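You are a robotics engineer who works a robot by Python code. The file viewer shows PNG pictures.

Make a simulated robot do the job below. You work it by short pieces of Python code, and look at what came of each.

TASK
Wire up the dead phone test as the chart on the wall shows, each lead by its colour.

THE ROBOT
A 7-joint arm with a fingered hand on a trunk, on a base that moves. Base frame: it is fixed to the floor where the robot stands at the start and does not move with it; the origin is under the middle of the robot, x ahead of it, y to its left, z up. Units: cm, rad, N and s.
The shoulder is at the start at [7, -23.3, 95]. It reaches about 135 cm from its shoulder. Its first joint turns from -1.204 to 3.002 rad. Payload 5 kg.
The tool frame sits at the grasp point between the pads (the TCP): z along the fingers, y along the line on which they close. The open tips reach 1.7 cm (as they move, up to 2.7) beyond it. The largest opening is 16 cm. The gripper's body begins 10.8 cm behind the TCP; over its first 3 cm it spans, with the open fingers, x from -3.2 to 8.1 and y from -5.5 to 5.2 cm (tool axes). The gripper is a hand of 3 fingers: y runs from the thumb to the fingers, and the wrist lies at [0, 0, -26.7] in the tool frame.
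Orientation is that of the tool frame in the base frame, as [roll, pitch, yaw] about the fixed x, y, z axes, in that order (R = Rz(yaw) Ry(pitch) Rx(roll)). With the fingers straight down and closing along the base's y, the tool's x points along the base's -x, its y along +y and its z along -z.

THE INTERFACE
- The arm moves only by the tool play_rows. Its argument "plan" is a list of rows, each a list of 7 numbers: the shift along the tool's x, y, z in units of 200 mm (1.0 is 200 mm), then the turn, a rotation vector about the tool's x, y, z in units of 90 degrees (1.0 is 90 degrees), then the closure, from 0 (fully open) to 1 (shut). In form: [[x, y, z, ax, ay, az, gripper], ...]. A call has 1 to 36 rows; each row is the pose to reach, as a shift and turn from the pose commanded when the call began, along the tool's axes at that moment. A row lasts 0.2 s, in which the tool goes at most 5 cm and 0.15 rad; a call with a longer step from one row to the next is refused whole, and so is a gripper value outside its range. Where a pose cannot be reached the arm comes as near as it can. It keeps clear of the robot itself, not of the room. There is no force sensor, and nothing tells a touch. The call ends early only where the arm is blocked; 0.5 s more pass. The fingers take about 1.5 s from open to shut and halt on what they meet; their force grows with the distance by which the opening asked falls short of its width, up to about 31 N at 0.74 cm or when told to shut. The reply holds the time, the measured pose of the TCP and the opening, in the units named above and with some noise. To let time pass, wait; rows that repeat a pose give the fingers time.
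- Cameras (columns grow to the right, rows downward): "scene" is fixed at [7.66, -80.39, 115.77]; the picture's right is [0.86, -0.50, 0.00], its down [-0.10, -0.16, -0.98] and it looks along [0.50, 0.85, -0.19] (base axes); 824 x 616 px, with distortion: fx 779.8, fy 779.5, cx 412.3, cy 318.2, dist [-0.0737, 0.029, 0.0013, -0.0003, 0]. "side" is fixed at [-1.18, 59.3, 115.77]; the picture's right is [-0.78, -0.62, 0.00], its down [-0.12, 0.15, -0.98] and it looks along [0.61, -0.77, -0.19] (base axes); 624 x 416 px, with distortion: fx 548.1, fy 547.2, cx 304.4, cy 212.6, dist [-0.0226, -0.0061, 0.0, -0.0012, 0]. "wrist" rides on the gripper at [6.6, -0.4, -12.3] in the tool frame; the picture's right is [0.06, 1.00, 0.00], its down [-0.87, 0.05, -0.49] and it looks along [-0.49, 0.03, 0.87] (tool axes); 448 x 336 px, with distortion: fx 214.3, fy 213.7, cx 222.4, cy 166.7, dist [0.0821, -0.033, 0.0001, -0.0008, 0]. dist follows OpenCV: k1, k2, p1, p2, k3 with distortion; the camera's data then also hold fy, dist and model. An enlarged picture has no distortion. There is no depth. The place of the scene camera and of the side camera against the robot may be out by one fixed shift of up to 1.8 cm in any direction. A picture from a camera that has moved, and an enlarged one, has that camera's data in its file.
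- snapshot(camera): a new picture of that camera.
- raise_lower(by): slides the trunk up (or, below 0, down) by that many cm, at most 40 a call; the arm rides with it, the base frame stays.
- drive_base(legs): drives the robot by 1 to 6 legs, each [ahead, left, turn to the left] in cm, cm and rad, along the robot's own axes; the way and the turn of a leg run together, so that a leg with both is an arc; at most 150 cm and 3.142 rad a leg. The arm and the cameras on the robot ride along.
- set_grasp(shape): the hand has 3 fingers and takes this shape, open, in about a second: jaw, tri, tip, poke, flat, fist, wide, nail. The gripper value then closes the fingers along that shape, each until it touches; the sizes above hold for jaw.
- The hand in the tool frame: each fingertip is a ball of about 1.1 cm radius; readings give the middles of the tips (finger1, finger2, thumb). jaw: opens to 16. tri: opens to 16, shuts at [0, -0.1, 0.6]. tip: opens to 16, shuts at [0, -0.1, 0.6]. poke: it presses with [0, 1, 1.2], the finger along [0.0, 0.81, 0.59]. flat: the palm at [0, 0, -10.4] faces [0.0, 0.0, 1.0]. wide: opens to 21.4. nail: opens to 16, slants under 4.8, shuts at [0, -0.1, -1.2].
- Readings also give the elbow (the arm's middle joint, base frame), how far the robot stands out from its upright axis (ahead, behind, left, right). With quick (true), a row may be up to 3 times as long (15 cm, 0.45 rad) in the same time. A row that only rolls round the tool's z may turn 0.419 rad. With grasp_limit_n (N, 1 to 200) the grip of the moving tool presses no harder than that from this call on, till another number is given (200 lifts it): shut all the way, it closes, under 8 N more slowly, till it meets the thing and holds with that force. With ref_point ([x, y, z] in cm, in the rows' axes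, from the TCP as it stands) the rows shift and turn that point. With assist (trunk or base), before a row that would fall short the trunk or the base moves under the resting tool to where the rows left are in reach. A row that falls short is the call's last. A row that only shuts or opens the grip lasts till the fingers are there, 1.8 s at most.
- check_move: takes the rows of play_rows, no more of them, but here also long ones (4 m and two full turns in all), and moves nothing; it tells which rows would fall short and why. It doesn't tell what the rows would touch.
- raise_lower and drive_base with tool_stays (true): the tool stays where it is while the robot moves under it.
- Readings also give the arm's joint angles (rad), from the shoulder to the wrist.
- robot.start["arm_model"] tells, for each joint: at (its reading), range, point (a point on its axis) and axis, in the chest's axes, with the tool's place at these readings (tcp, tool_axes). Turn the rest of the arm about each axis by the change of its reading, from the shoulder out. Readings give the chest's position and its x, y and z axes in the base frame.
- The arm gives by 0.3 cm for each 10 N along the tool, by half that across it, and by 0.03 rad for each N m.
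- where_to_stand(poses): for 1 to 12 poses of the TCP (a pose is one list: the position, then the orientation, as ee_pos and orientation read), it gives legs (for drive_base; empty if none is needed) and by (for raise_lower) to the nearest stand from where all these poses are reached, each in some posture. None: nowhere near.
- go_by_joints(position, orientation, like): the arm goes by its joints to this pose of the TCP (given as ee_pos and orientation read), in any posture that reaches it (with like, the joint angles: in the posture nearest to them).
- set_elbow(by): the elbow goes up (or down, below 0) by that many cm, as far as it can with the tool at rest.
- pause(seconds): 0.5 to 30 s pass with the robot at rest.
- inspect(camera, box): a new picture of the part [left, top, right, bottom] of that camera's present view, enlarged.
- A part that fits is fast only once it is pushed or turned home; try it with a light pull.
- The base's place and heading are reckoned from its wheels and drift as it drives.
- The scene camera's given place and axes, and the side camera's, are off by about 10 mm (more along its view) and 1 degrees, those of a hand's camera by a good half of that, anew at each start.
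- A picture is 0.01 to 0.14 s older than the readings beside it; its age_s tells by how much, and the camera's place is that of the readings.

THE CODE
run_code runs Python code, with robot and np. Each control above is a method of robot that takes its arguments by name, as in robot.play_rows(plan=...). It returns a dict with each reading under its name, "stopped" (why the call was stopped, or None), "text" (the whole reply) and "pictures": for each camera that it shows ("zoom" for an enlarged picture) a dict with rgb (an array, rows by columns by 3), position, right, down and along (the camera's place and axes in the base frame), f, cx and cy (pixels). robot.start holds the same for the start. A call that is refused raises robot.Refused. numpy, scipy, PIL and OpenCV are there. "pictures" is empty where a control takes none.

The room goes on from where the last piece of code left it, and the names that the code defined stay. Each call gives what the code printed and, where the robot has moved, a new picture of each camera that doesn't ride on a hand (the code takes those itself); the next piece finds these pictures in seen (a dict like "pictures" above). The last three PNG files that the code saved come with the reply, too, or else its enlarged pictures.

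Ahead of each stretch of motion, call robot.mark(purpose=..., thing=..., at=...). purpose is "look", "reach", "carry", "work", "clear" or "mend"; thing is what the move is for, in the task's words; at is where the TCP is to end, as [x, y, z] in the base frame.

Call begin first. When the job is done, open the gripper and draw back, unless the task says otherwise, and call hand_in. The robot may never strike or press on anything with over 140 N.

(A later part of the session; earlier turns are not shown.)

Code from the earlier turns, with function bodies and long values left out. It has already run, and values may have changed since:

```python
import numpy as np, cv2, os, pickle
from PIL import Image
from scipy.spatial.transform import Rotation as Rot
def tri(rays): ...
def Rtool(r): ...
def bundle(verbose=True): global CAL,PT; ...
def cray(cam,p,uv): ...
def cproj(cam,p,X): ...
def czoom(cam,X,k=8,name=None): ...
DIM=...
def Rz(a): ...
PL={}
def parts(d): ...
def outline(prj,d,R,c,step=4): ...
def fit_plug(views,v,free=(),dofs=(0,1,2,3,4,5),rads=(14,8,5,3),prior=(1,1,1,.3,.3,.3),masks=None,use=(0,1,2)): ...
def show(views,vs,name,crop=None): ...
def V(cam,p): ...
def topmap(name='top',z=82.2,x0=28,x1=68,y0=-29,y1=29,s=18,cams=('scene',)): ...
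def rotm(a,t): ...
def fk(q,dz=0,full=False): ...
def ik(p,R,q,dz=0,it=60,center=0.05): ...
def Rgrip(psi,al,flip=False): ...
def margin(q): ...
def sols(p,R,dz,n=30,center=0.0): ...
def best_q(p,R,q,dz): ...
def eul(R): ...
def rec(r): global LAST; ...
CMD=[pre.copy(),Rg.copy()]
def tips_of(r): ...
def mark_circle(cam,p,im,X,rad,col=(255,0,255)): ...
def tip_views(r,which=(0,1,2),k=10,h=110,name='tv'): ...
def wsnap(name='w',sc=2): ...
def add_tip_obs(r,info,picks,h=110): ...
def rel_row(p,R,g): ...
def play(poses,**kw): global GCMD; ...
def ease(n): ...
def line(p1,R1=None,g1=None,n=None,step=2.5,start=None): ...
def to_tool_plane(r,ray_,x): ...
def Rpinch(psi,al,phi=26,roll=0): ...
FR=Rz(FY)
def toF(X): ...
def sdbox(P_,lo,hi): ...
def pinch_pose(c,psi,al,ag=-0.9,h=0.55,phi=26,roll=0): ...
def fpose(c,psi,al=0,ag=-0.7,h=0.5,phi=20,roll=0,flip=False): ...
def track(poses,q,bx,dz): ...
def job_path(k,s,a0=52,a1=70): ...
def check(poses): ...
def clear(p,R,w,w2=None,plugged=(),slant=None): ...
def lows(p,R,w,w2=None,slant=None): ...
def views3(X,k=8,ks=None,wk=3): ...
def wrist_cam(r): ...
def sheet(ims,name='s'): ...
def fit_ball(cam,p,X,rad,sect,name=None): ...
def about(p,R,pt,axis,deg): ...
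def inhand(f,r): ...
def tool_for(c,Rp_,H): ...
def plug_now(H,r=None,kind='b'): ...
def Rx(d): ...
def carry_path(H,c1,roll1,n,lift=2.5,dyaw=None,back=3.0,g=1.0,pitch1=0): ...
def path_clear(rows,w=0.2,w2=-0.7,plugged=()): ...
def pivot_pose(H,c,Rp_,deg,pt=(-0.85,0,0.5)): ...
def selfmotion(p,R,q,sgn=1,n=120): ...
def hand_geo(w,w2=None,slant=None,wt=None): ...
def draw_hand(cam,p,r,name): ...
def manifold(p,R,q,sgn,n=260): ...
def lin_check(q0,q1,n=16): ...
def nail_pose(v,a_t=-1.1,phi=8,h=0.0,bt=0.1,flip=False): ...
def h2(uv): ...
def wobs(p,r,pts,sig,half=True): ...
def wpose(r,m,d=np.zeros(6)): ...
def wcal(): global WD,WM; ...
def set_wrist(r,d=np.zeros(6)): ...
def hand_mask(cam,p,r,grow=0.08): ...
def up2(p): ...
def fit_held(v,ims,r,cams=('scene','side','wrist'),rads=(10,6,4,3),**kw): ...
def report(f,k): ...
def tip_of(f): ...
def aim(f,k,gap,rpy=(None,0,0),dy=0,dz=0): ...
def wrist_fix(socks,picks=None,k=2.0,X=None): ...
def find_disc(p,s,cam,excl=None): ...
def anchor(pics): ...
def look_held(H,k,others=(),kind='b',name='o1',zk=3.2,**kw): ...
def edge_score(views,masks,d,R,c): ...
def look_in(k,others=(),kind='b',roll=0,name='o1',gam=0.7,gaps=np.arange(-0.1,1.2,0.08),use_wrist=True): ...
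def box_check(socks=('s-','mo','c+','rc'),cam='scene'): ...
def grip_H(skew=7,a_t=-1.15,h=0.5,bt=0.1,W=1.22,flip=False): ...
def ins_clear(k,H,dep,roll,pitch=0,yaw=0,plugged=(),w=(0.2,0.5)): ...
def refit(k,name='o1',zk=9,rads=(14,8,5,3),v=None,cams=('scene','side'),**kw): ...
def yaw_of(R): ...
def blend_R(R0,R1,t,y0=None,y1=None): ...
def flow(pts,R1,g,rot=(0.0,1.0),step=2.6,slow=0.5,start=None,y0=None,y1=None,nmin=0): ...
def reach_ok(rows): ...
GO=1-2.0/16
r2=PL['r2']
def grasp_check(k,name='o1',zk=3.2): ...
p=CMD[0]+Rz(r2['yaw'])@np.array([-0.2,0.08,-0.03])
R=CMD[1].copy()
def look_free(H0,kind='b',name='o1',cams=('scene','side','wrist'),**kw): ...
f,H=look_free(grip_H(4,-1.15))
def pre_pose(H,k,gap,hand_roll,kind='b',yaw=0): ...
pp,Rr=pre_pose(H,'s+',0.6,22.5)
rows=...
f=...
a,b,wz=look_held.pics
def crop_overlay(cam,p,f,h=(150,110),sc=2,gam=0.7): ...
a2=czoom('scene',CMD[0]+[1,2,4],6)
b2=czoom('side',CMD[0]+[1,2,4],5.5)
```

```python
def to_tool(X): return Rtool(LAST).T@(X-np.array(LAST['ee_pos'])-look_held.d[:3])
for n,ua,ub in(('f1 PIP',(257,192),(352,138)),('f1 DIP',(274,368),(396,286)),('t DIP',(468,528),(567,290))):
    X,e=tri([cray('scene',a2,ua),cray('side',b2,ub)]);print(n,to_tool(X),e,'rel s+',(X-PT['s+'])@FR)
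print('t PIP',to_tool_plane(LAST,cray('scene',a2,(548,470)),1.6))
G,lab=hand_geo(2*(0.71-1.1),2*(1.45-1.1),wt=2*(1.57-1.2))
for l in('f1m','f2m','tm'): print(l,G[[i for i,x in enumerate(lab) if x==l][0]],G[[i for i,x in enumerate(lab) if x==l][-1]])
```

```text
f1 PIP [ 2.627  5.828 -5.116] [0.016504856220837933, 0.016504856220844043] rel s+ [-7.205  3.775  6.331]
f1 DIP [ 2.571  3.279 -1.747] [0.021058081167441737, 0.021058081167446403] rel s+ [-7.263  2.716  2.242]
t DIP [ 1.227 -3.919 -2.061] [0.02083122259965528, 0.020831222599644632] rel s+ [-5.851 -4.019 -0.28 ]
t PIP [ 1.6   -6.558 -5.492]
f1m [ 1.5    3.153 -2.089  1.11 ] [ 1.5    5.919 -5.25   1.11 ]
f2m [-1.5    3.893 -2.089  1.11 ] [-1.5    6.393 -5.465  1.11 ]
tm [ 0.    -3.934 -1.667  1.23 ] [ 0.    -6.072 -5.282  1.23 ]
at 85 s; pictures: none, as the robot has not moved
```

```python
SL=(np.radians(74),np.radians(75))
def hand_geo(w,w2=None,slant=None,wt=None):
    out=[];w2=w if w2 is None else w2;wt=max(w,w2) if wt is None else wt
    def chain(x,tip,mcp,l1,l2,l3,sg,r,lab,slant):
        tip=np.array(tip);dd=np.array([-sg*np.sin(slant),np.cos(slant)]);dip=tip-l3*dd;v=dip-mcp;D=np.linalg.norm(v);u=v/D
        a=(D*D+l1*l1-l2*l2)/(2*D);h=np.sqrt(max(l1*l1-a*a,0));n=np.array([u[1],-u[0]])*sg;pip=mcp+a*u+h*n
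        for A,B,rr,l in((tip,dip,r,'d'),(dip,pip,r+0.05,'m'),(pip,mcp,r+0.12,'p')):
            for t in np.linspace(0,1,7): q=A+(B-A)*t;out.append((x,q[0],q[1],rr,lab+l))
        for J,rr in((dip,r),(pip,r+0.1)):
            for an in np.linspace(0,2*np.pi,12,endpoint=False):
                for s in(-1,1): out.append((x+s*(r+0.1),J[0]+rr*np.cos(an),J[1]+rr*np.sin(an),0.02,lab+'drum'))
        do=np.array([sg*np.cos(slant),np.sin(slant)])
        for s in(-0.42,0.42):
            q=tip+do*(r-0.08)+dd*0.88;out.append((x+s,q[0],q[1],0.1,lab+'nail'))
    sf,stt=SL if slant is None else slant
    chain(1.5,(1.1+w/2,-1.17),np.array([3.6,-11.]),6.2,4.2,2.6,1,1.03,'f1',sf)
    chain(-1.5,(1.1+w2/2,-1.17),np.array([3.6,-11.]),6.2,4.2,2.6,1,1.03,'f2',sf)
    chain(0,(-1.2-wt/2,-1.32),np.array([-3.3,-11.05]),6.4,4.25,2.4,-1,1.15,'t',stt)
    for x in(-1.4,1.4):
        for y in(-3.5,0,3.5):
            for z in(-12.5,-15): out.append((x*(0.6 if y<0 else 1),y,z,1.8,'palm'))
    for dx in(-.6,.6):
        for dy in(-.7,.7):
            for dz_ in(-.6,.6): out.append((7.4+dx,-0.4+dy,-14.2+dz_,0.8,'cam'))
    for z in(-19,-22,-26.7): out.append((0,0,z,3.2 if z>-25 else 4.2,'wrist'))
    return np.array([o[:4] for o in out]),[o[4] for o in out]
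H=inhand(f,LAST)
robot.mark(purpose='work',thing='red lead, second plug into the supply + socket',at=[float(v) for v in CMD[0]+FR@np.array([2.0,0,0])])
p,R=aim(f,'s+',0.15,(None,0,0.5))
print([clear(p+FR@np.array([d,0,0]),R,-0.7,0.7,('mi',)) for d in(0,1.6)])
play(line(p,R,1.0,n=3))
f=look_held(H,'s+',['sg'])
```

```text
[{'knob1': (0.76, 'f2drum'), 'knob2': (1.02, 'f2m'), 'plug mi': (0.54, 'tdrum')}, {'supply': (0.03, 'f2p'), 'meter': (1.29, 'tdrum'), 'knob1': (0.39, 'f2m'), 'knob2': (0.32, 'f2m'), 'plug mi': (0.32, 'tp')}]
t 86.2 stopped None pos [59.46, 14.21, 85.95] ori [2.75, -0.002, -3.089] w 0.31
  tips [[1.41, 0.71, -1.27], [-1.47, 1.45, -1.19], [0.01, -1.57, -1.38]] 
  q [1.161, 0.375, -1.754, 1.78, -0.918, -0.323, 1.178] elbow [55.76, -40.61, 130.36] trunk [-91.0, 3.0] base [0.36, -0.04, -0.003]
  err [ 0.1    0.057 -0.074] rot err [-0.001  0.004  0.004]
  wrist anchored on 1 by [-0.06  -0.021 -0.076  0.     0.    -0.   ] cost 0.77
tip rel socket [-0.194 -0.063  0.122] rpy [20.988 -2.043  1.394] med 0.6547737844410904 137
  moved from prediction [-0.082  0.018  0.135] [ 3.115 -1.968  1.6  ]
at 86 s; pictures: scene, side, o1.png
```

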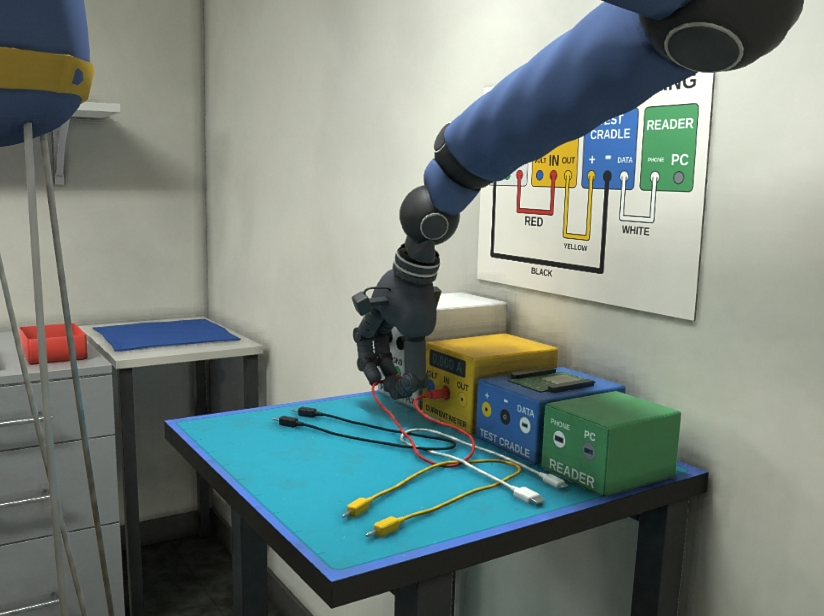

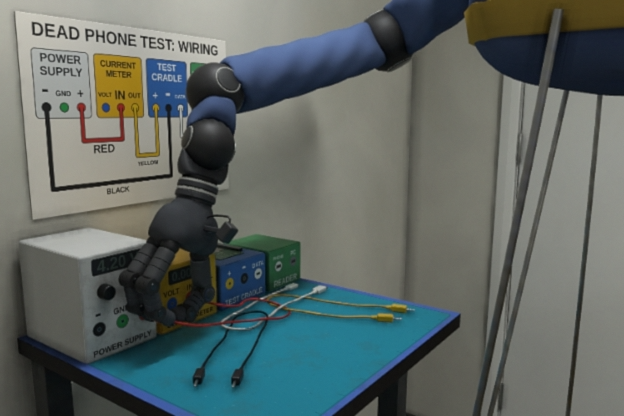

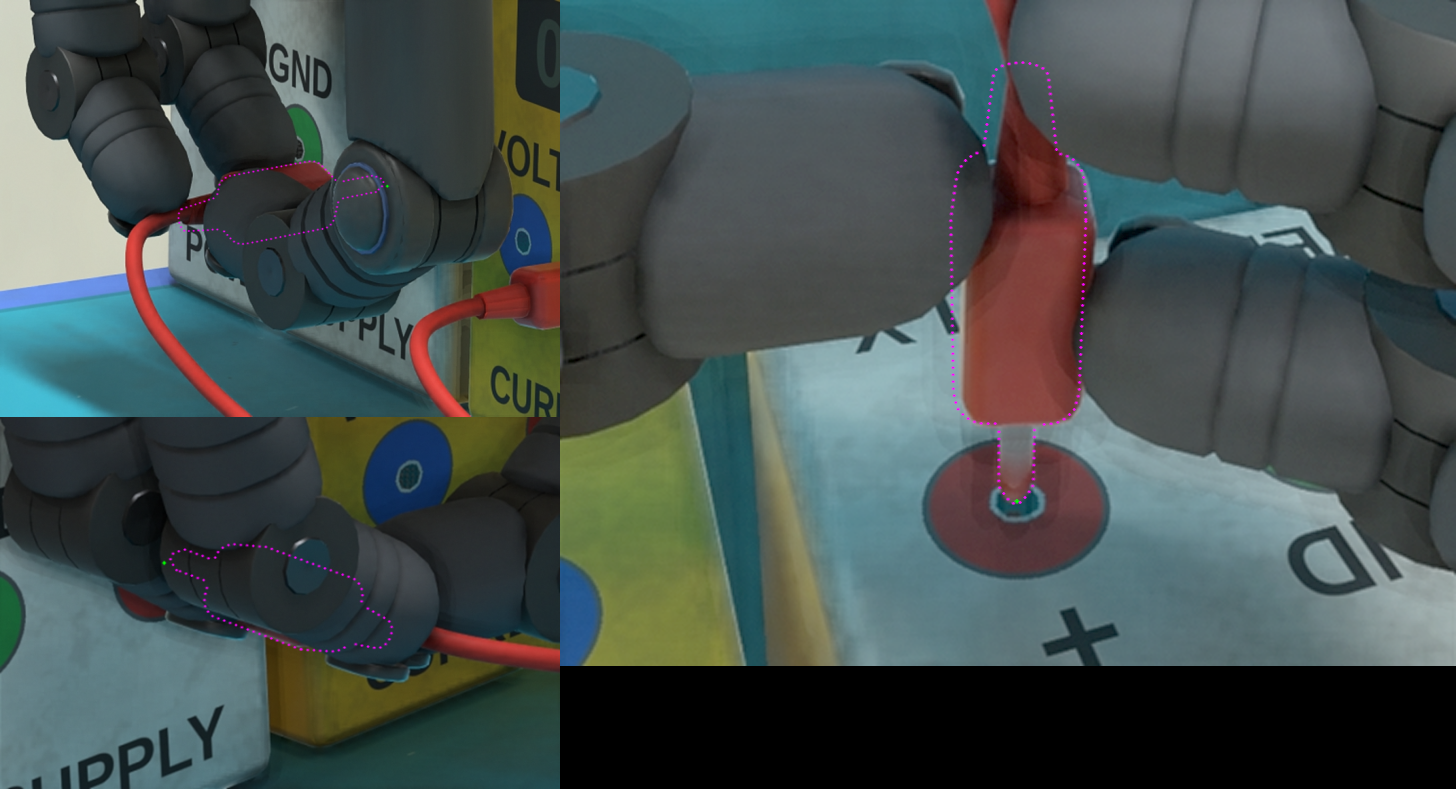

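```python
p1=CMD[0]+FR@np.array([0.8,0,0.04])
play(line(p1,None,1.0,n=4))
f=look_in('s+',['sg'],roll=18,gaps=np.arange(0.4,1.3,0.07));print('tips in plug frame',((tips_of(LAST)-f['c'])@f['R']).round(2).tolist())
```

```text
t 87.2 stopped None pos [59.95, 14.38, 85.96] ori [2.75, -0.002, -3.089] w 0.31
  tips [[1.41, 0.71, -1.27], [-1.47, 1.45, -1.19], [0.01, -1.57, -1.38]] 
  q [1.161, 0.374, -1.751, 1.766, -0.918, -0.312, 1.169] elbow [55.95, -40.45, 130.1] trunk [-91.0, 3.0] base [0.36, -0.04, -0.003]
  err [-0.209  0.197 -0.104] rot err [-0.001  0.004  0.004]
  wrist anchored on 1 by [ 0.023 -0.197 -0.062  0.     0.    -0.   ] cost 3.43
  best starts [(np.float64(8.9), np.float64(0.96), 0, 2), (np.float64(8.8), np.float64(0.96), 0, 0), (np.float64(8.6), np.float64(1.03), 0, 0), (np.float64(8.5), np.float64(0.89), -2.5, 0)]
  gap between body and face 0.95 centre [-2.249 -0.058  0.013] rpy [16.73   1.339  2.567] 0.79
tips in plug frame [[-2.83, 1.01, 0.54], [0.07, 1.69, 0.61], [-1.48, -1.3, 0.46]]
at 87 s; pictures: scene, side, o1.png
```

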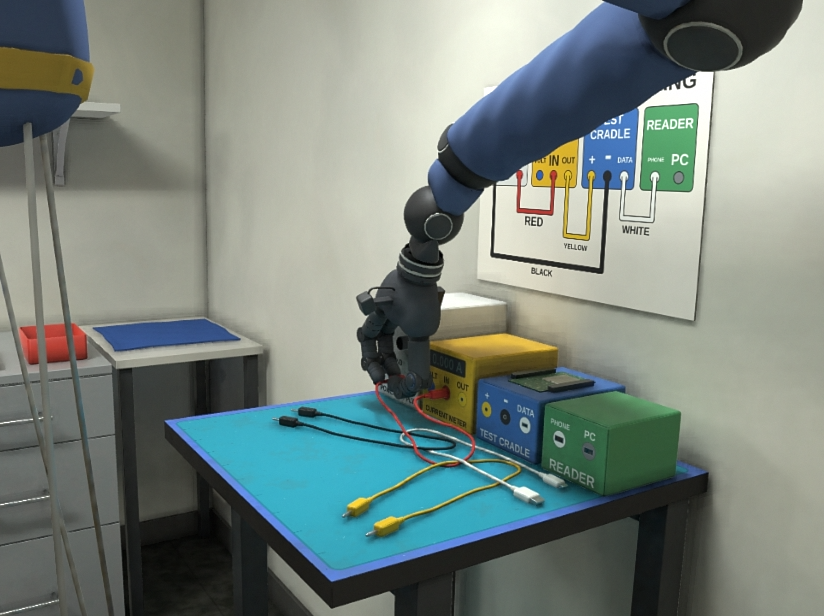

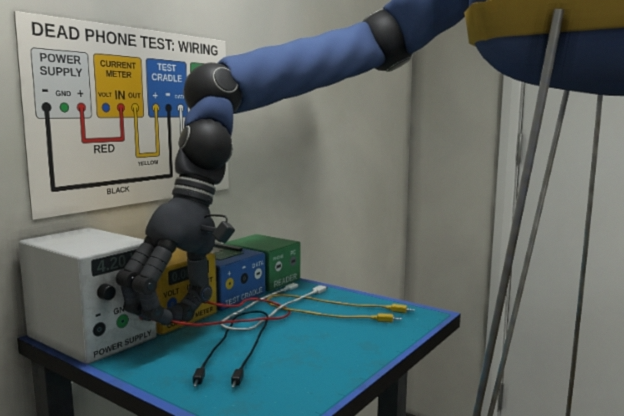

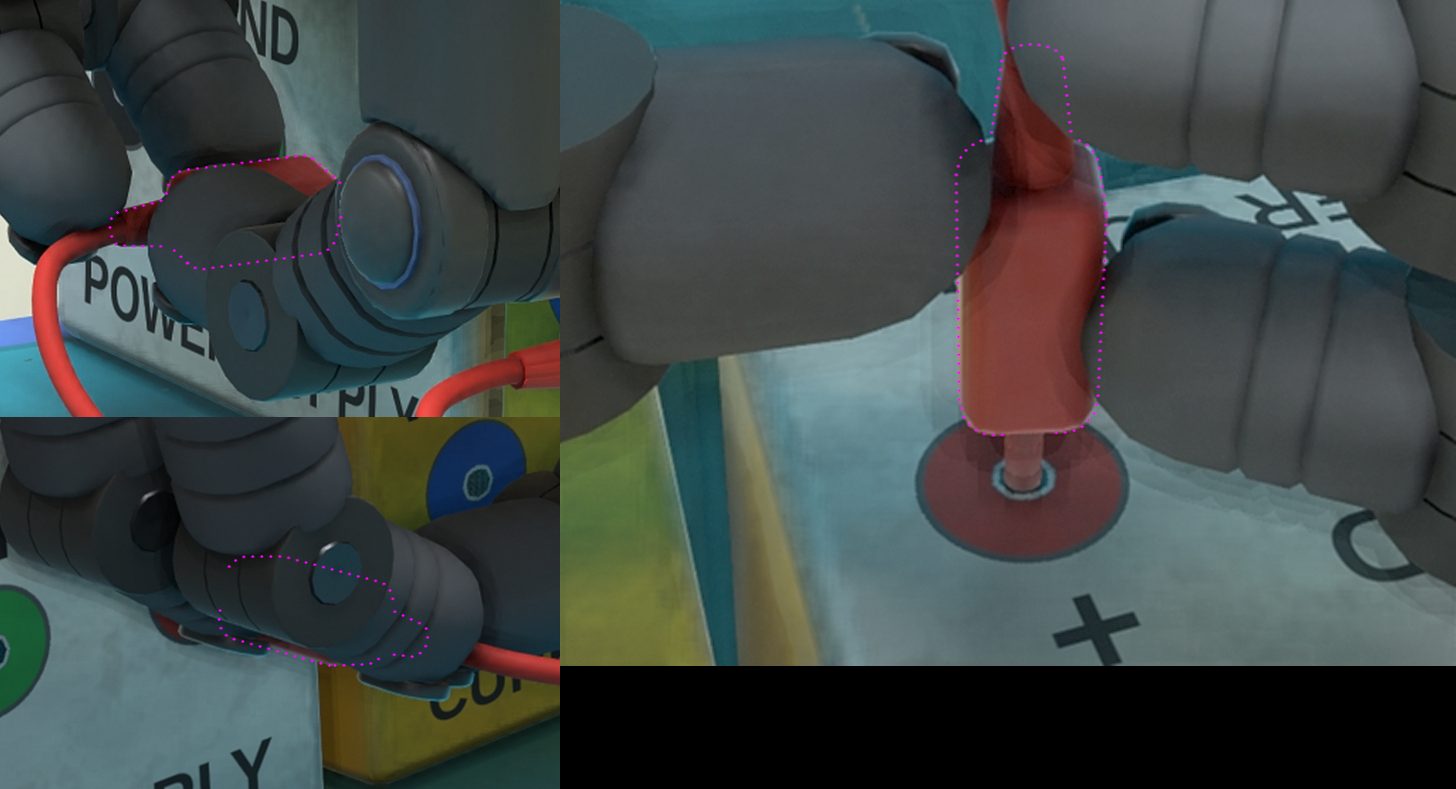

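```python
p0=CMD[0]+FR@np.array([0.15,0.08,-0.04]);p1=p0+FR@np.array([0.95,0,0])
play([(p0,CMD[1],1.0)]+line(p1,None,1.0,n=5,start=(p0,CMD[1],1.0)),grasp_limit_n=10)
f=look_in('s+',['sg'],roll=18,gaps=np.arange(-0.15,0.9,0.07));print('tips in plug frame',((tips_of(LAST)-f['c'])@f['R']).round(2).tolist())
```

```text
t 88.7 stopped None pos [60.81, 14.38, 86.07] ori [2.75, -0.003, -3.088] w 0.26
  tips [[1.41, 0.71, -1.27], [-1.51, 1.31, -1.14], [0.01, -1.57, -1.38]] 
  q [1.164, 0.37, -1.745, 1.747, -0.92, -0.298, 1.161] elbow [56.17, -40.0, 130.25] trunk [-91.0, 3.0] base [0.35, -0.04, -0.003]
  err [-0.446  0.077  0.046] rot err [-0.002  0.005  0.005]
  wrist anchored on 1 by [-0.052 -0.089 -0.088  0.     0.    -0.   ] cost 1.47
  best starts [(np.float64(10.2), np.float64(0.2), 0, 0), (np.float64(10.0), np.float64(0.13), -2.5, -2), (np.float64(9.8), np.float64(0.13), 0, 0), (np.float64(8.6), np.float64(0.06), 0, 0)]
  gap between body and face 0.19 centre [-1.488  0.     0.043] rpy [16.946  1.958  0.718] 0.39
tips in plug frame [[-2.77, 0.85, 0.64], [0.15, 1.5, 0.65], [-1.33, -1.41, 0.57]]
at 89 s; pictures: scene, side, o1.png
```

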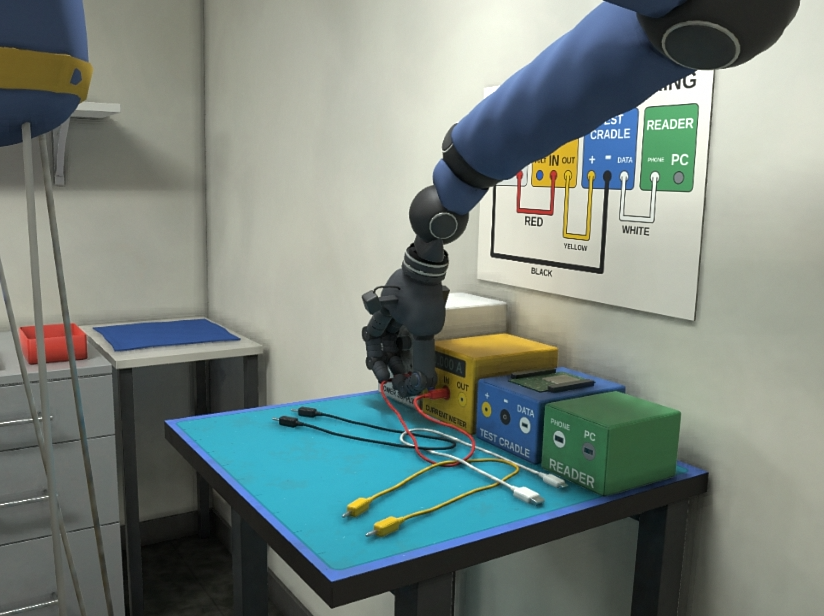

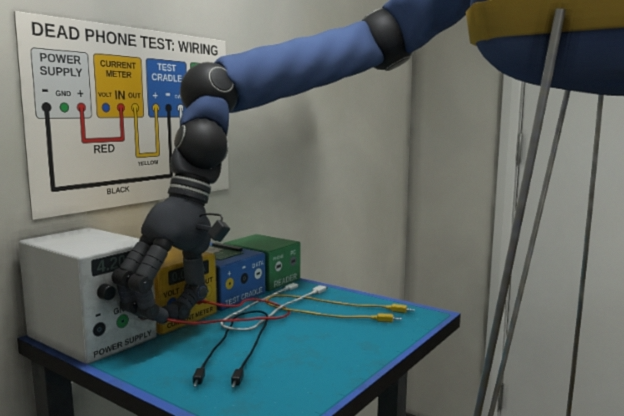

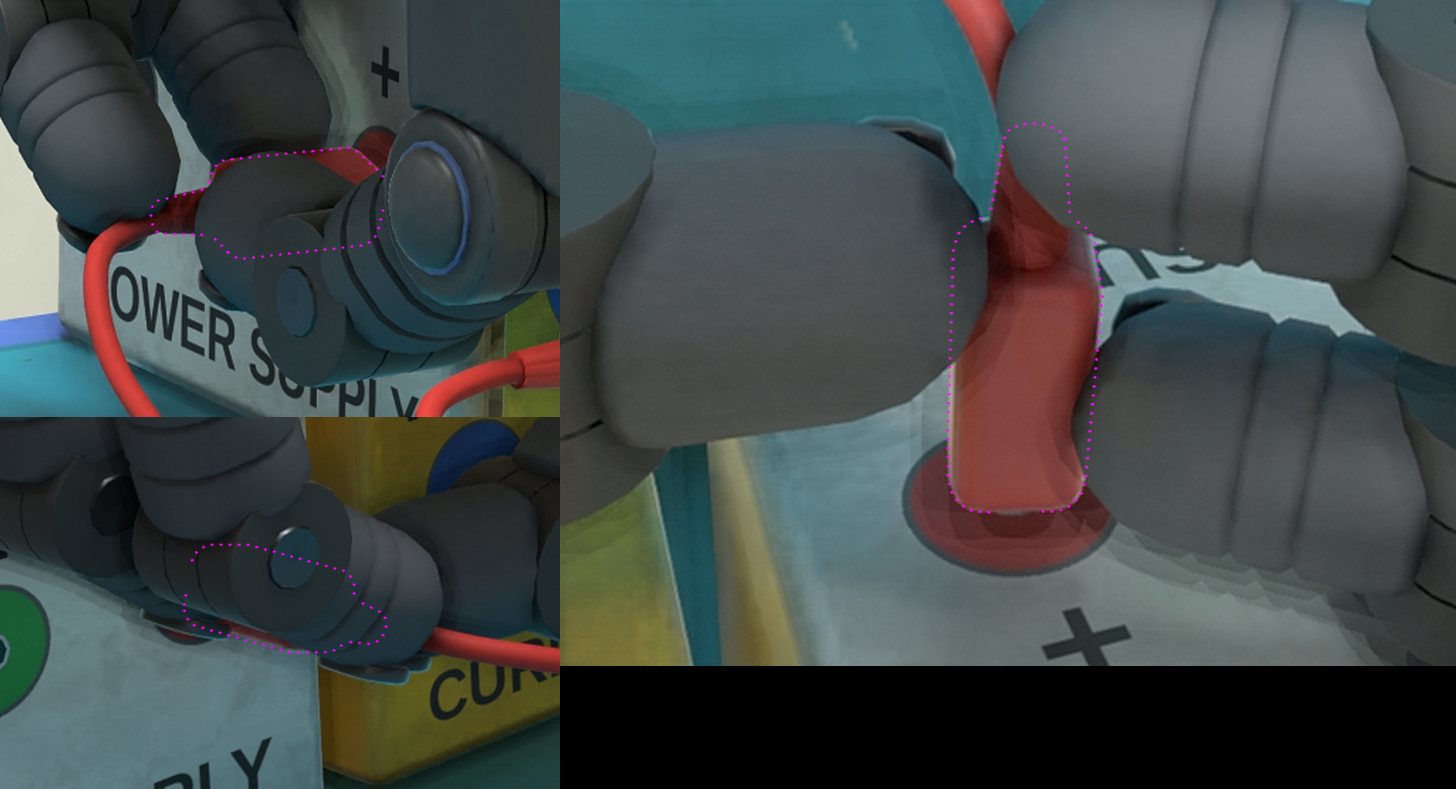

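```python
print(clear(np.array(LAST['ee_pos'])+[-0.05,-0.09,-0.09],Rtool(LAST),-0.7,0.45,('mi',)))
a=czoom('scene',PT['mi']+[-2,1.5,1.5],8);b=czoom('side',PT['s+']+[-1,1.5,6],5)
w=up2(czoom('wrist',PT['s+']+[0,3,5],1.6))
sheet([np.clip(255*(i['rgb']/255.)**0.7,0,255).astype(np.uint8) for i in(a,b)]+[cv2.resize(np.clip(255*(w['rgb']/255.)**0.7,0,255).astype(np.uint8),(624,468),interpolation=cv2.INTER_AREA)])
```

```text
{'supply': (0.18, 'f2p'), 'meter': (1.43, 'tdrum'), 'knob1': (0.36, 'f2m'), 'knob2': (0.36, 'f2m'), 'plug mi': (0.37, 'tp')}
at 89 s; pictures: s.png
```

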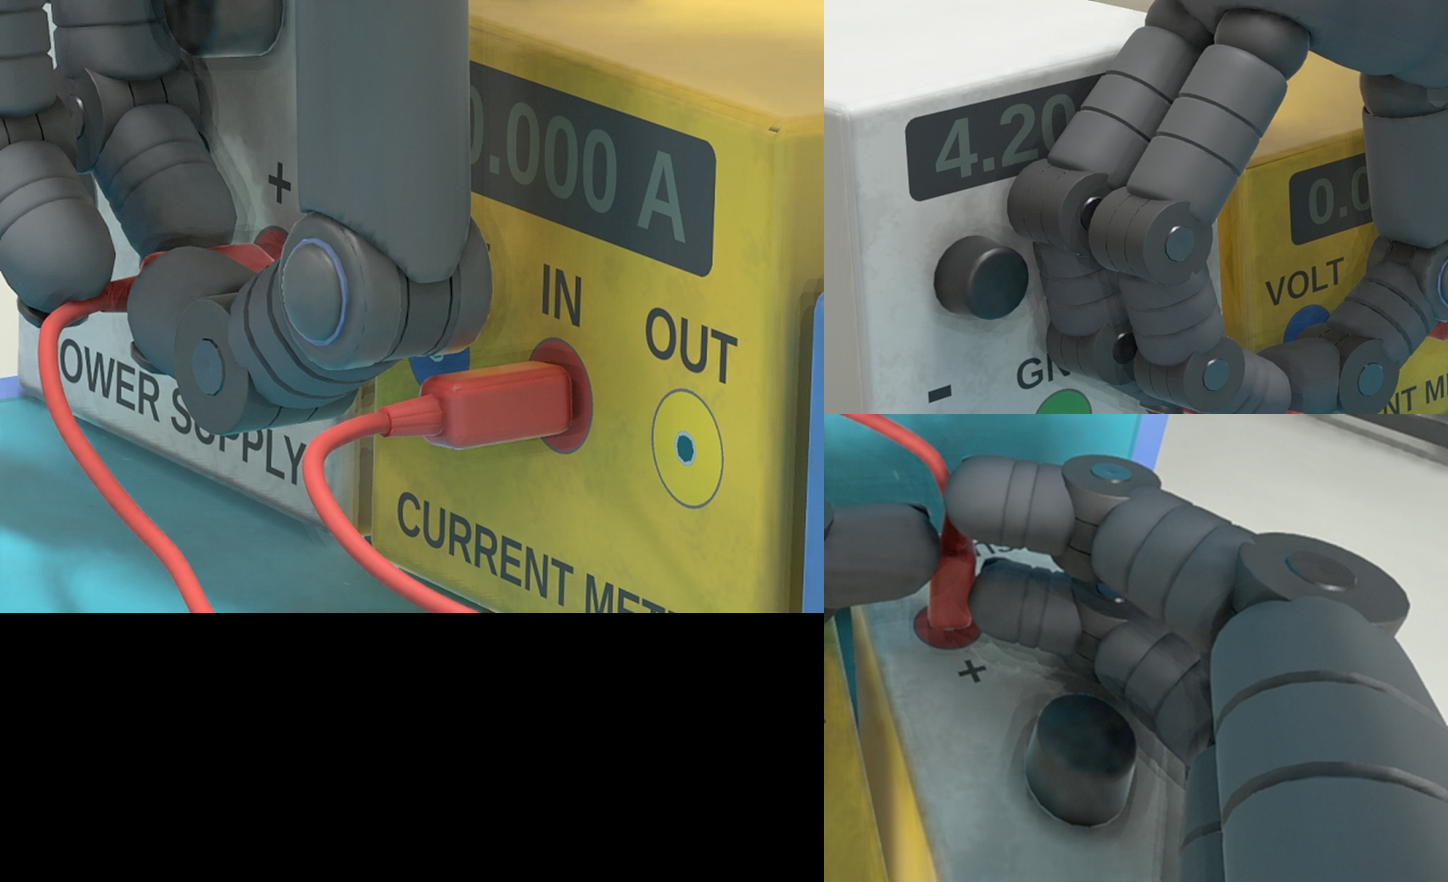

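```python
p0,R0=about(CMD[0],CMD[1],PT['s+']+FR@np.array([0.4,0,0]),FR[:,1],-2.2)
p1=p0+FR@np.array([0.2,0,0])
play(line(p1,R0,1.0,n=4))
f=look_in('s+',['sg'],roll=17,gaps=np.arange(-0.15,0.4,0.05));print('tips in plug frame',((tips_of(LAST)-f['c'])@f['R']).round(2).tolist())
```

```text
t 89.7 stopped None pos [61.0, 14.44, 85.89] ori [2.75, 0.038, -3.092] w 0.27
  tips [[1.41, 0.71, -1.27], [-1.51, 1.31, -1.14], [0.01, -1.57, -1.38]] 
  q [1.159, 0.374, -1.751, 1.763, -0.901, -0.346, 1.15] elbow [55.72, -40.15, 130.11] trunk [-91.0, 3.0] base [0.36, -0.04, -0.003]
  err [-0.477  0.128 -0.027] rot err [-0.001  0.002  0.001]
  wrist anchored on 1 by [ 0.037 -0.115 -0.013  0.     0.    -0.   ] cost 1.18
  best starts [(np.float64(12.3), np.float64(0.0), 0, 0), (np.float64(11.6), np.float64(-0.05), 0, 0), (np.float64(11.2), np.float64(0.05), 0, 0), (np.float64(10.6), np.float64(0.1), 0, 0)]
  gap between body and face -0.05 centre [-1.249  0.018 -0.026] rpy [16.916  0.656  0.498] 0.48
tips in plug frame [[-2.85, 0.85, 0.53], [0.06, 1.51, 0.59], [-1.41, -1.41, 0.48]]
at 90 s; pictures: scene, side, o1.png
```

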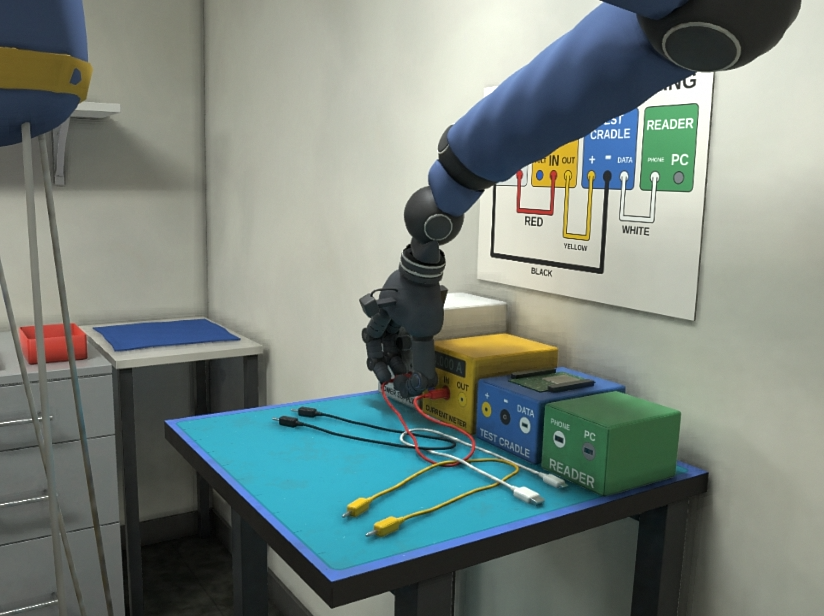

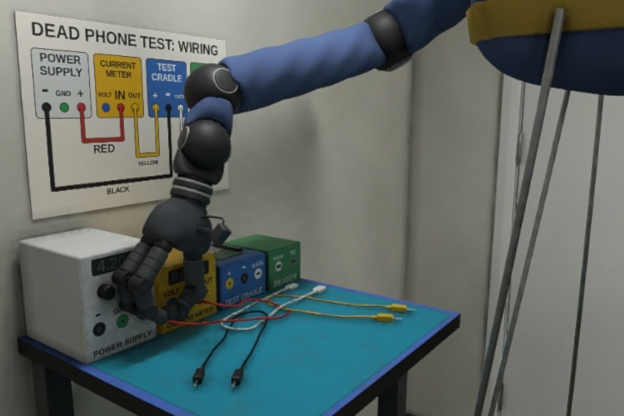

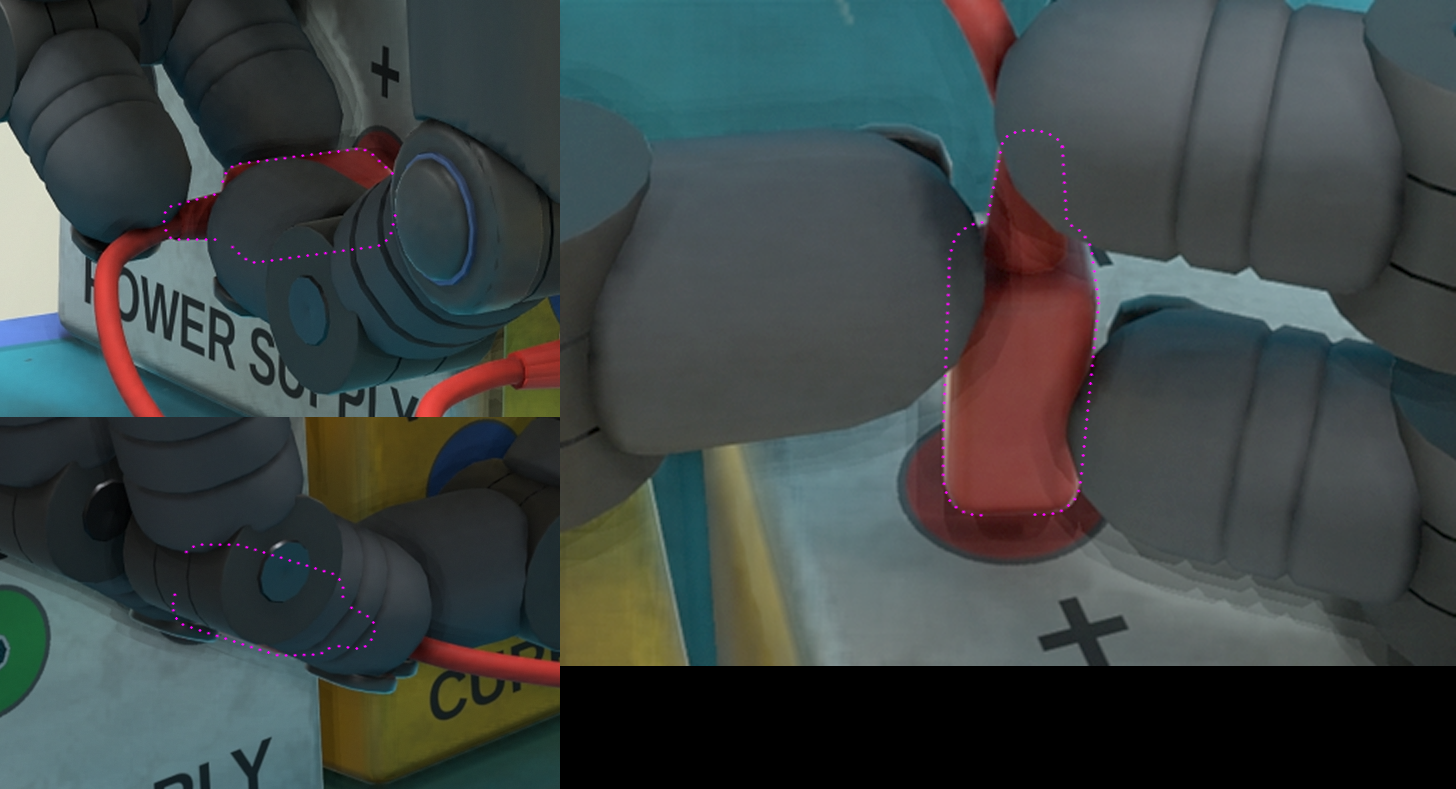

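```python
p0=CMD[0]+FR@np.array([-0.42,0,0]);p1=p0+FR@np.array([-0.6,0,0])
play([(p0,CMD[1],1.0)]*2+line(p1,None,1.0,n=3,start=(p0,CMD[1],1.0)),grasp_limit_n=2)
f=look_in('s+',['sg'],roll=17,gaps=np.arange(-0.15,0.6,0.06));print('tips in plug frame',((tips_of(LAST)-f['c'])@f['R']).round(2).tolist())
topmap(cams=('scene',))
```

```text
t 91.0 stopped None pos [60.48, 14.3, 85.84] ori [2.752, 0.038, -3.096] w 0.2
  tips [[1.41, 0.71, -1.27], [-1.46, 1.43, -1.04], [0.01, -1.57, -1.38]] 
  q [1.155, 0.377, -1.751, 1.777, -0.902, -0.36, 1.157] elbow [55.68, -40.56, 129.67] trunk [-91.0, 3.0] base [0.37, -0.04, -0.003]
  err [ 0.022  0.026 -0.077] rot err [-0.003  0.002 -0.003]
  wrist anchored on 1 by [ 0.12  -0.068  0.098  0.    -0.    -0.   ] cost 2.27
  best starts [(np.float64(11.9), np.float64(-0.03), -2.5, 0), (np.float64(11.4), np.float64(0.03), -2.5, 0), (np.float64(11.1), np.float64(0.03), 0, 2), (np.float64(11.0), np.float64(-0.09), -2.5, 0)]
  gap between body and face -0.04 centre [-1.26   0.001 -0.072] rpy [15.789 -1.069  0.586] 0.35
tips in plug frame [[-3.34, 0.78, 0.65], [-0.47, 1.53, 0.56], [-1.93, -1.49, 0.53]]
at 91 s; pictures: scene, side, o1.png, top.png
```

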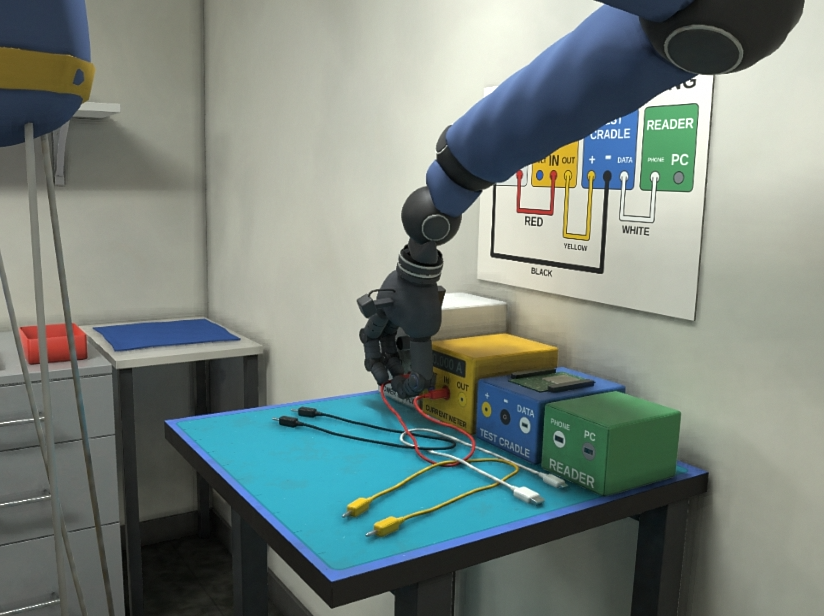

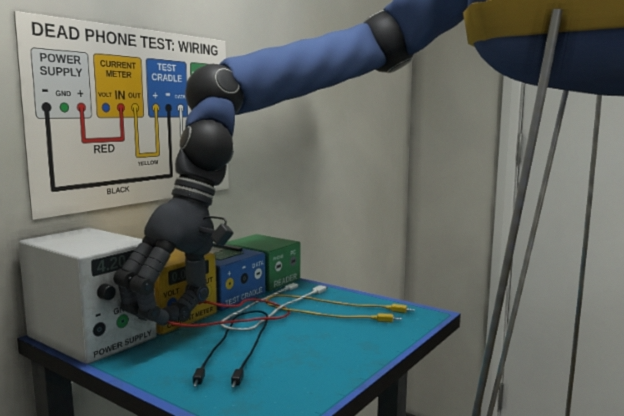

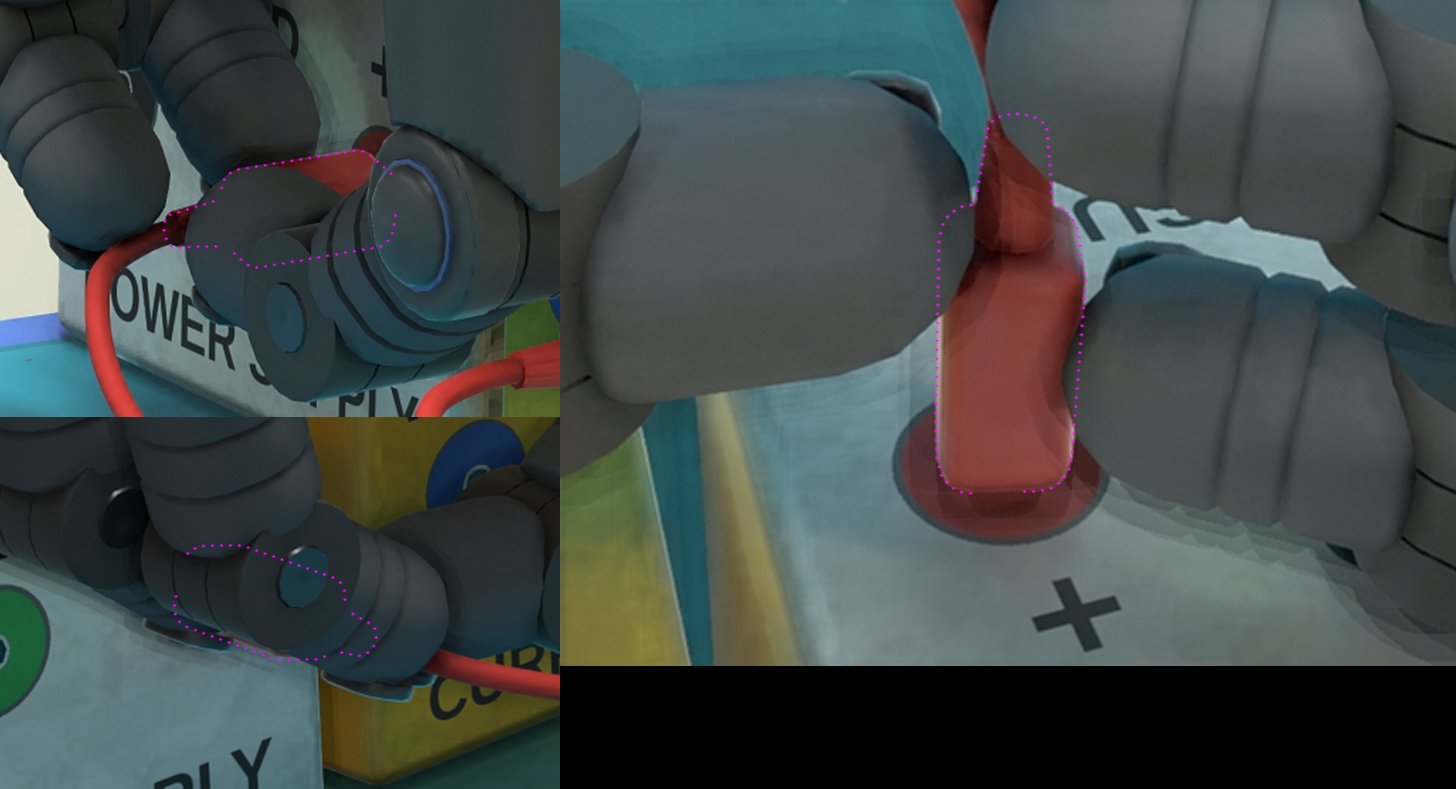

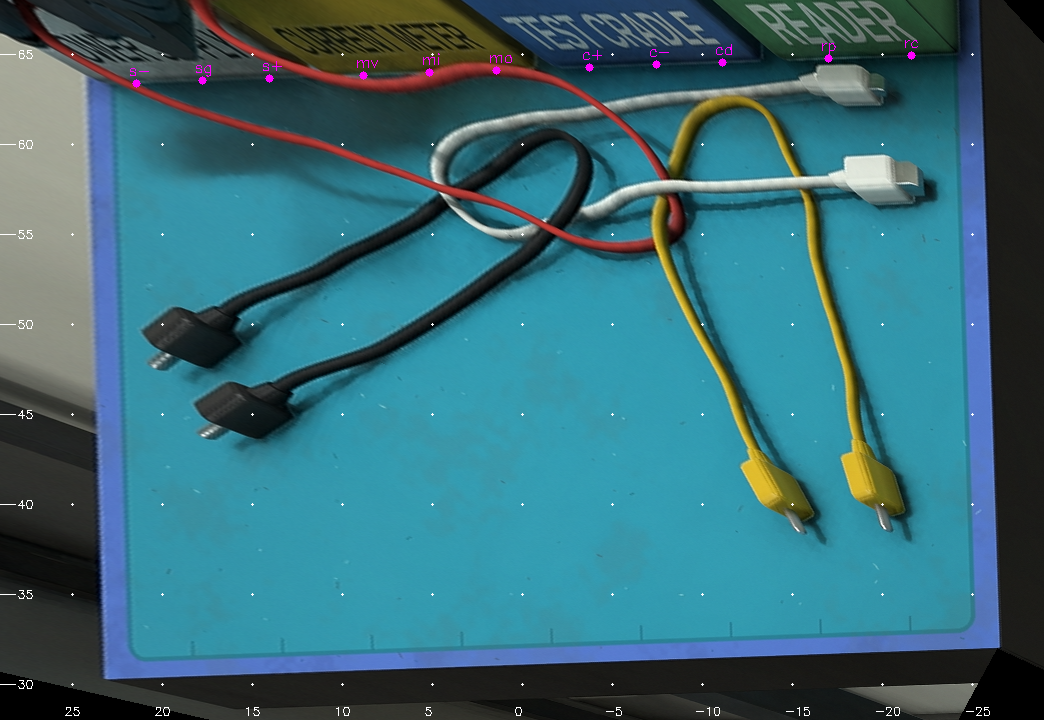

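```python
refit('y2',name='o1',zk=8)
v=dict(PL['y1']);v['c']=np.array([40.2,-14.6,82.68]);v['yaw']=np.radians(207);v['R']=Rz(v['yaw'])
refit('y1',name='o2',zk=8,v=v,rads=(30,20,12,7,4,3))
Hn=H
for k,nb in(('mo',('mi',)),('c+',('mo',)),('c-',('c+',)),('s-',('s+',))):
    for roll in(0,8,12,16,20):
        pp,Rr=pre_pose(H,k,-1.44,roll);print(k,roll,clear(pp,Rr,-0.7,0.5,nb))
```

```text
y2 [ 40.635 -20.386  82.656] moved [-0.018  0.04  -0.026] rpy [   1.162   -0.108 -162.938] 0.48
y1 [ 40.294 -15.159  82.655] moved [ 0.561  0.609 -0.031] rpy [   3.841   -0.035 -150.924] 0.56
mo 0 {'meter': (0.05, 'f2drum'), 'cradle': (1.37, 'tdrum'), 'plug mi': (-0.7, 'f2d')}
mo 8 {'meter': (0.05, 'f2drum'), 'cradle': (1.36, 'tdrum'), 'plug mi': (-0.3, 'f2d')}
mo 12 {'meter': (0.05, 'f2drum'), 'cradle': (1.36, 'tdrum'), 'plug mi': (-0.1, 'f2d')}
mo 16 {'meter': (0.05, 'f2drum'), 'cradle': (1.36, 'tdrum'), 'plug mi': (0.11, 'f2d')}
mo 20 {'meter': (0.05, 'f2drum'), 'cradle': (1.36, 'tdrum'), 'plug mi': (0.31, 'f2d')}
c+ 0 {'meter': (0.07, 'f2drum'), 'cradle': (0.18, 'f2d'), 'plug mo': (-0.31, 'f2m')}
c+ 8 {'meter': (0.07, 'f2drum'), 'cradle': (0.18, 'f2d'), 'plug mo': (0.26, 'f2m')}
c+ 12 {'meter': (0.07, 'f2drum'), 'cradle': (0.18, 'f2d'), 'plug mo': (0.55, 'f2m')}
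c+ 16 {'meter': (0.07, 'f2drum'), 'cradle': (0.18, 'f2d'), 'plug mo': (0.85, 'f2m')}
c+ 20 {'meter': (0.07, 'f2drum'), 'cradle': (0.18, 'f2d'), 'plug mo': (1.15, 'f2m')}
c- 0 {'meter': (0.1, 'f2drum'), 'cradle': (0.06, 'f2drum'), 'reader': (1.41, 'tdrum'), 'plug c+': (-0.71, 'f2d')}
c- 8 {'meter': (0.1, 'f2drum'), 'cradle': (0.06, 'f2drum'), 'reader': (1.37, 'tdrum'), 'plug c+': (-0.31, 'f2d')}
c- 12 {'meter': (0.39, 'f2drum'), 'cradle': (0.06, 'f2drum'), 'reader': (1.37, 'tdrum'), 'plug c+': (-0.11, 'f2d')}
c- 16 {'meter': (0.79, 'f2drum'), 'cradle': (0.06, 'f2drum'), 'reader': (1.37, 'tdrum'), 'plug c+': (0.1, 'f2d')}
c- 20 {'meter': (1.32, 'f2drum'), 'cradle': (0.06, 'f2drum'), 'reader': (1.37, 'tdrum'), 'plug c+': (0.3, 'f2d')}
s- 0 {'supply': (0.1, 'palm'), 'knob2': (0.09, 'tdrum')}
s- 8 {'supply': (0.04, 'palm'), 'knob2': (0.1, 'tdrum'), 'plug s+': (1.12, 'tm')}
s- 12 {'supply': (-0.05, 'palm'), 'knob2': (0.1, 'tdrum'), 'plug s+': (0.76, 'tm')}
s- 16 {'supply': (-0.17, 'palm'), 'knob2': (0.11, 'tp'), 'plug s+': (0.37, 'tm')}
s- 20 {'supply': (-0.31, 'palm'), 'knob2': (0.11, 'tp'), 'plug s+': (-0.05, 'tm')}
at 91 s; pictures: o1.png, o2.png
```

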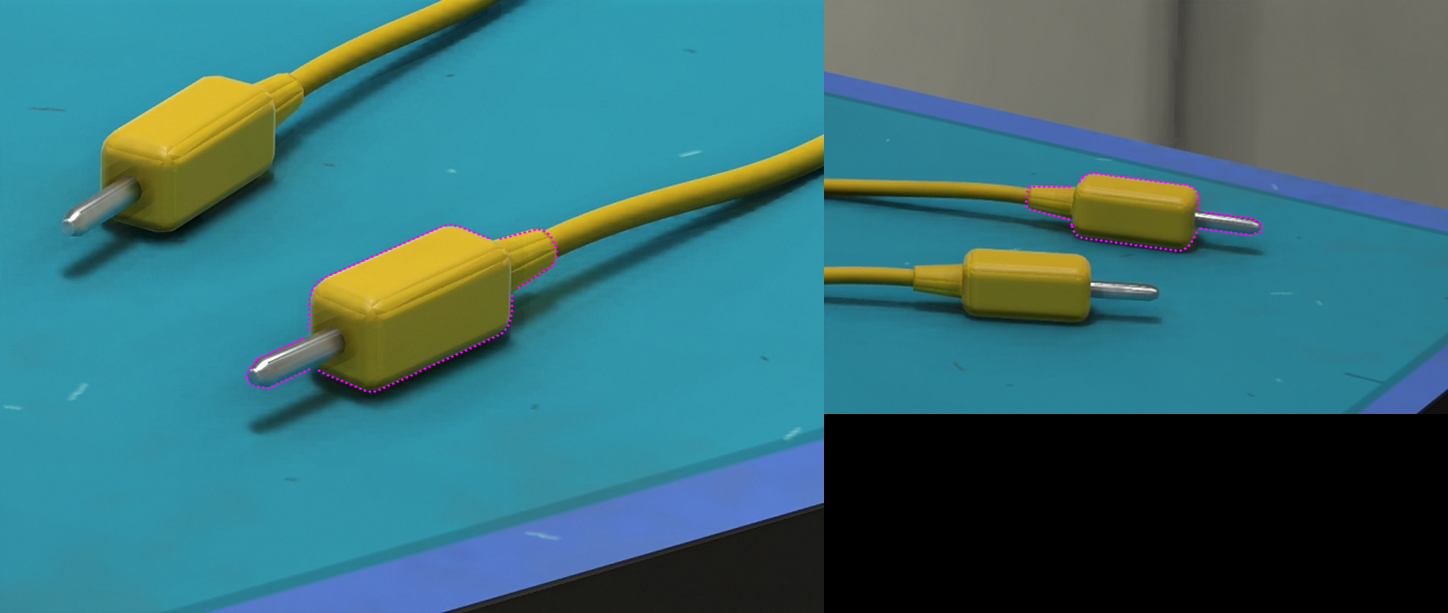

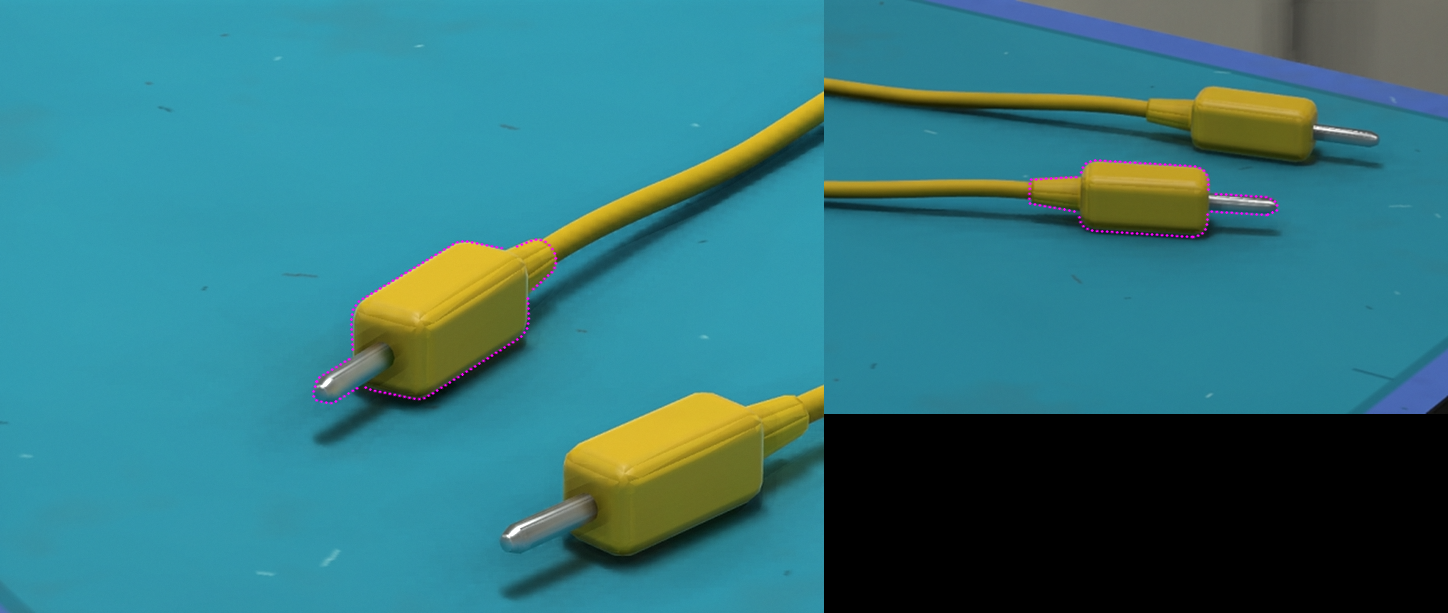

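```python
import inspect
f=refit('y2','o1');f=refit('y1','o2');topmap('top')
```

```text
y2 [ 40.633 -20.388  82.657] moved [-0.002 -0.002  0.001] rpy [   1.167   -0.109 -162.925] 0.51
y1 [ 40.292 -15.159  82.656] moved [-0.002 -0.     0.002] rpy [   3.824   -0.047 -150.93 ] 0.66
at 91 s; pictures: o1.png, o2.png, top.png
```

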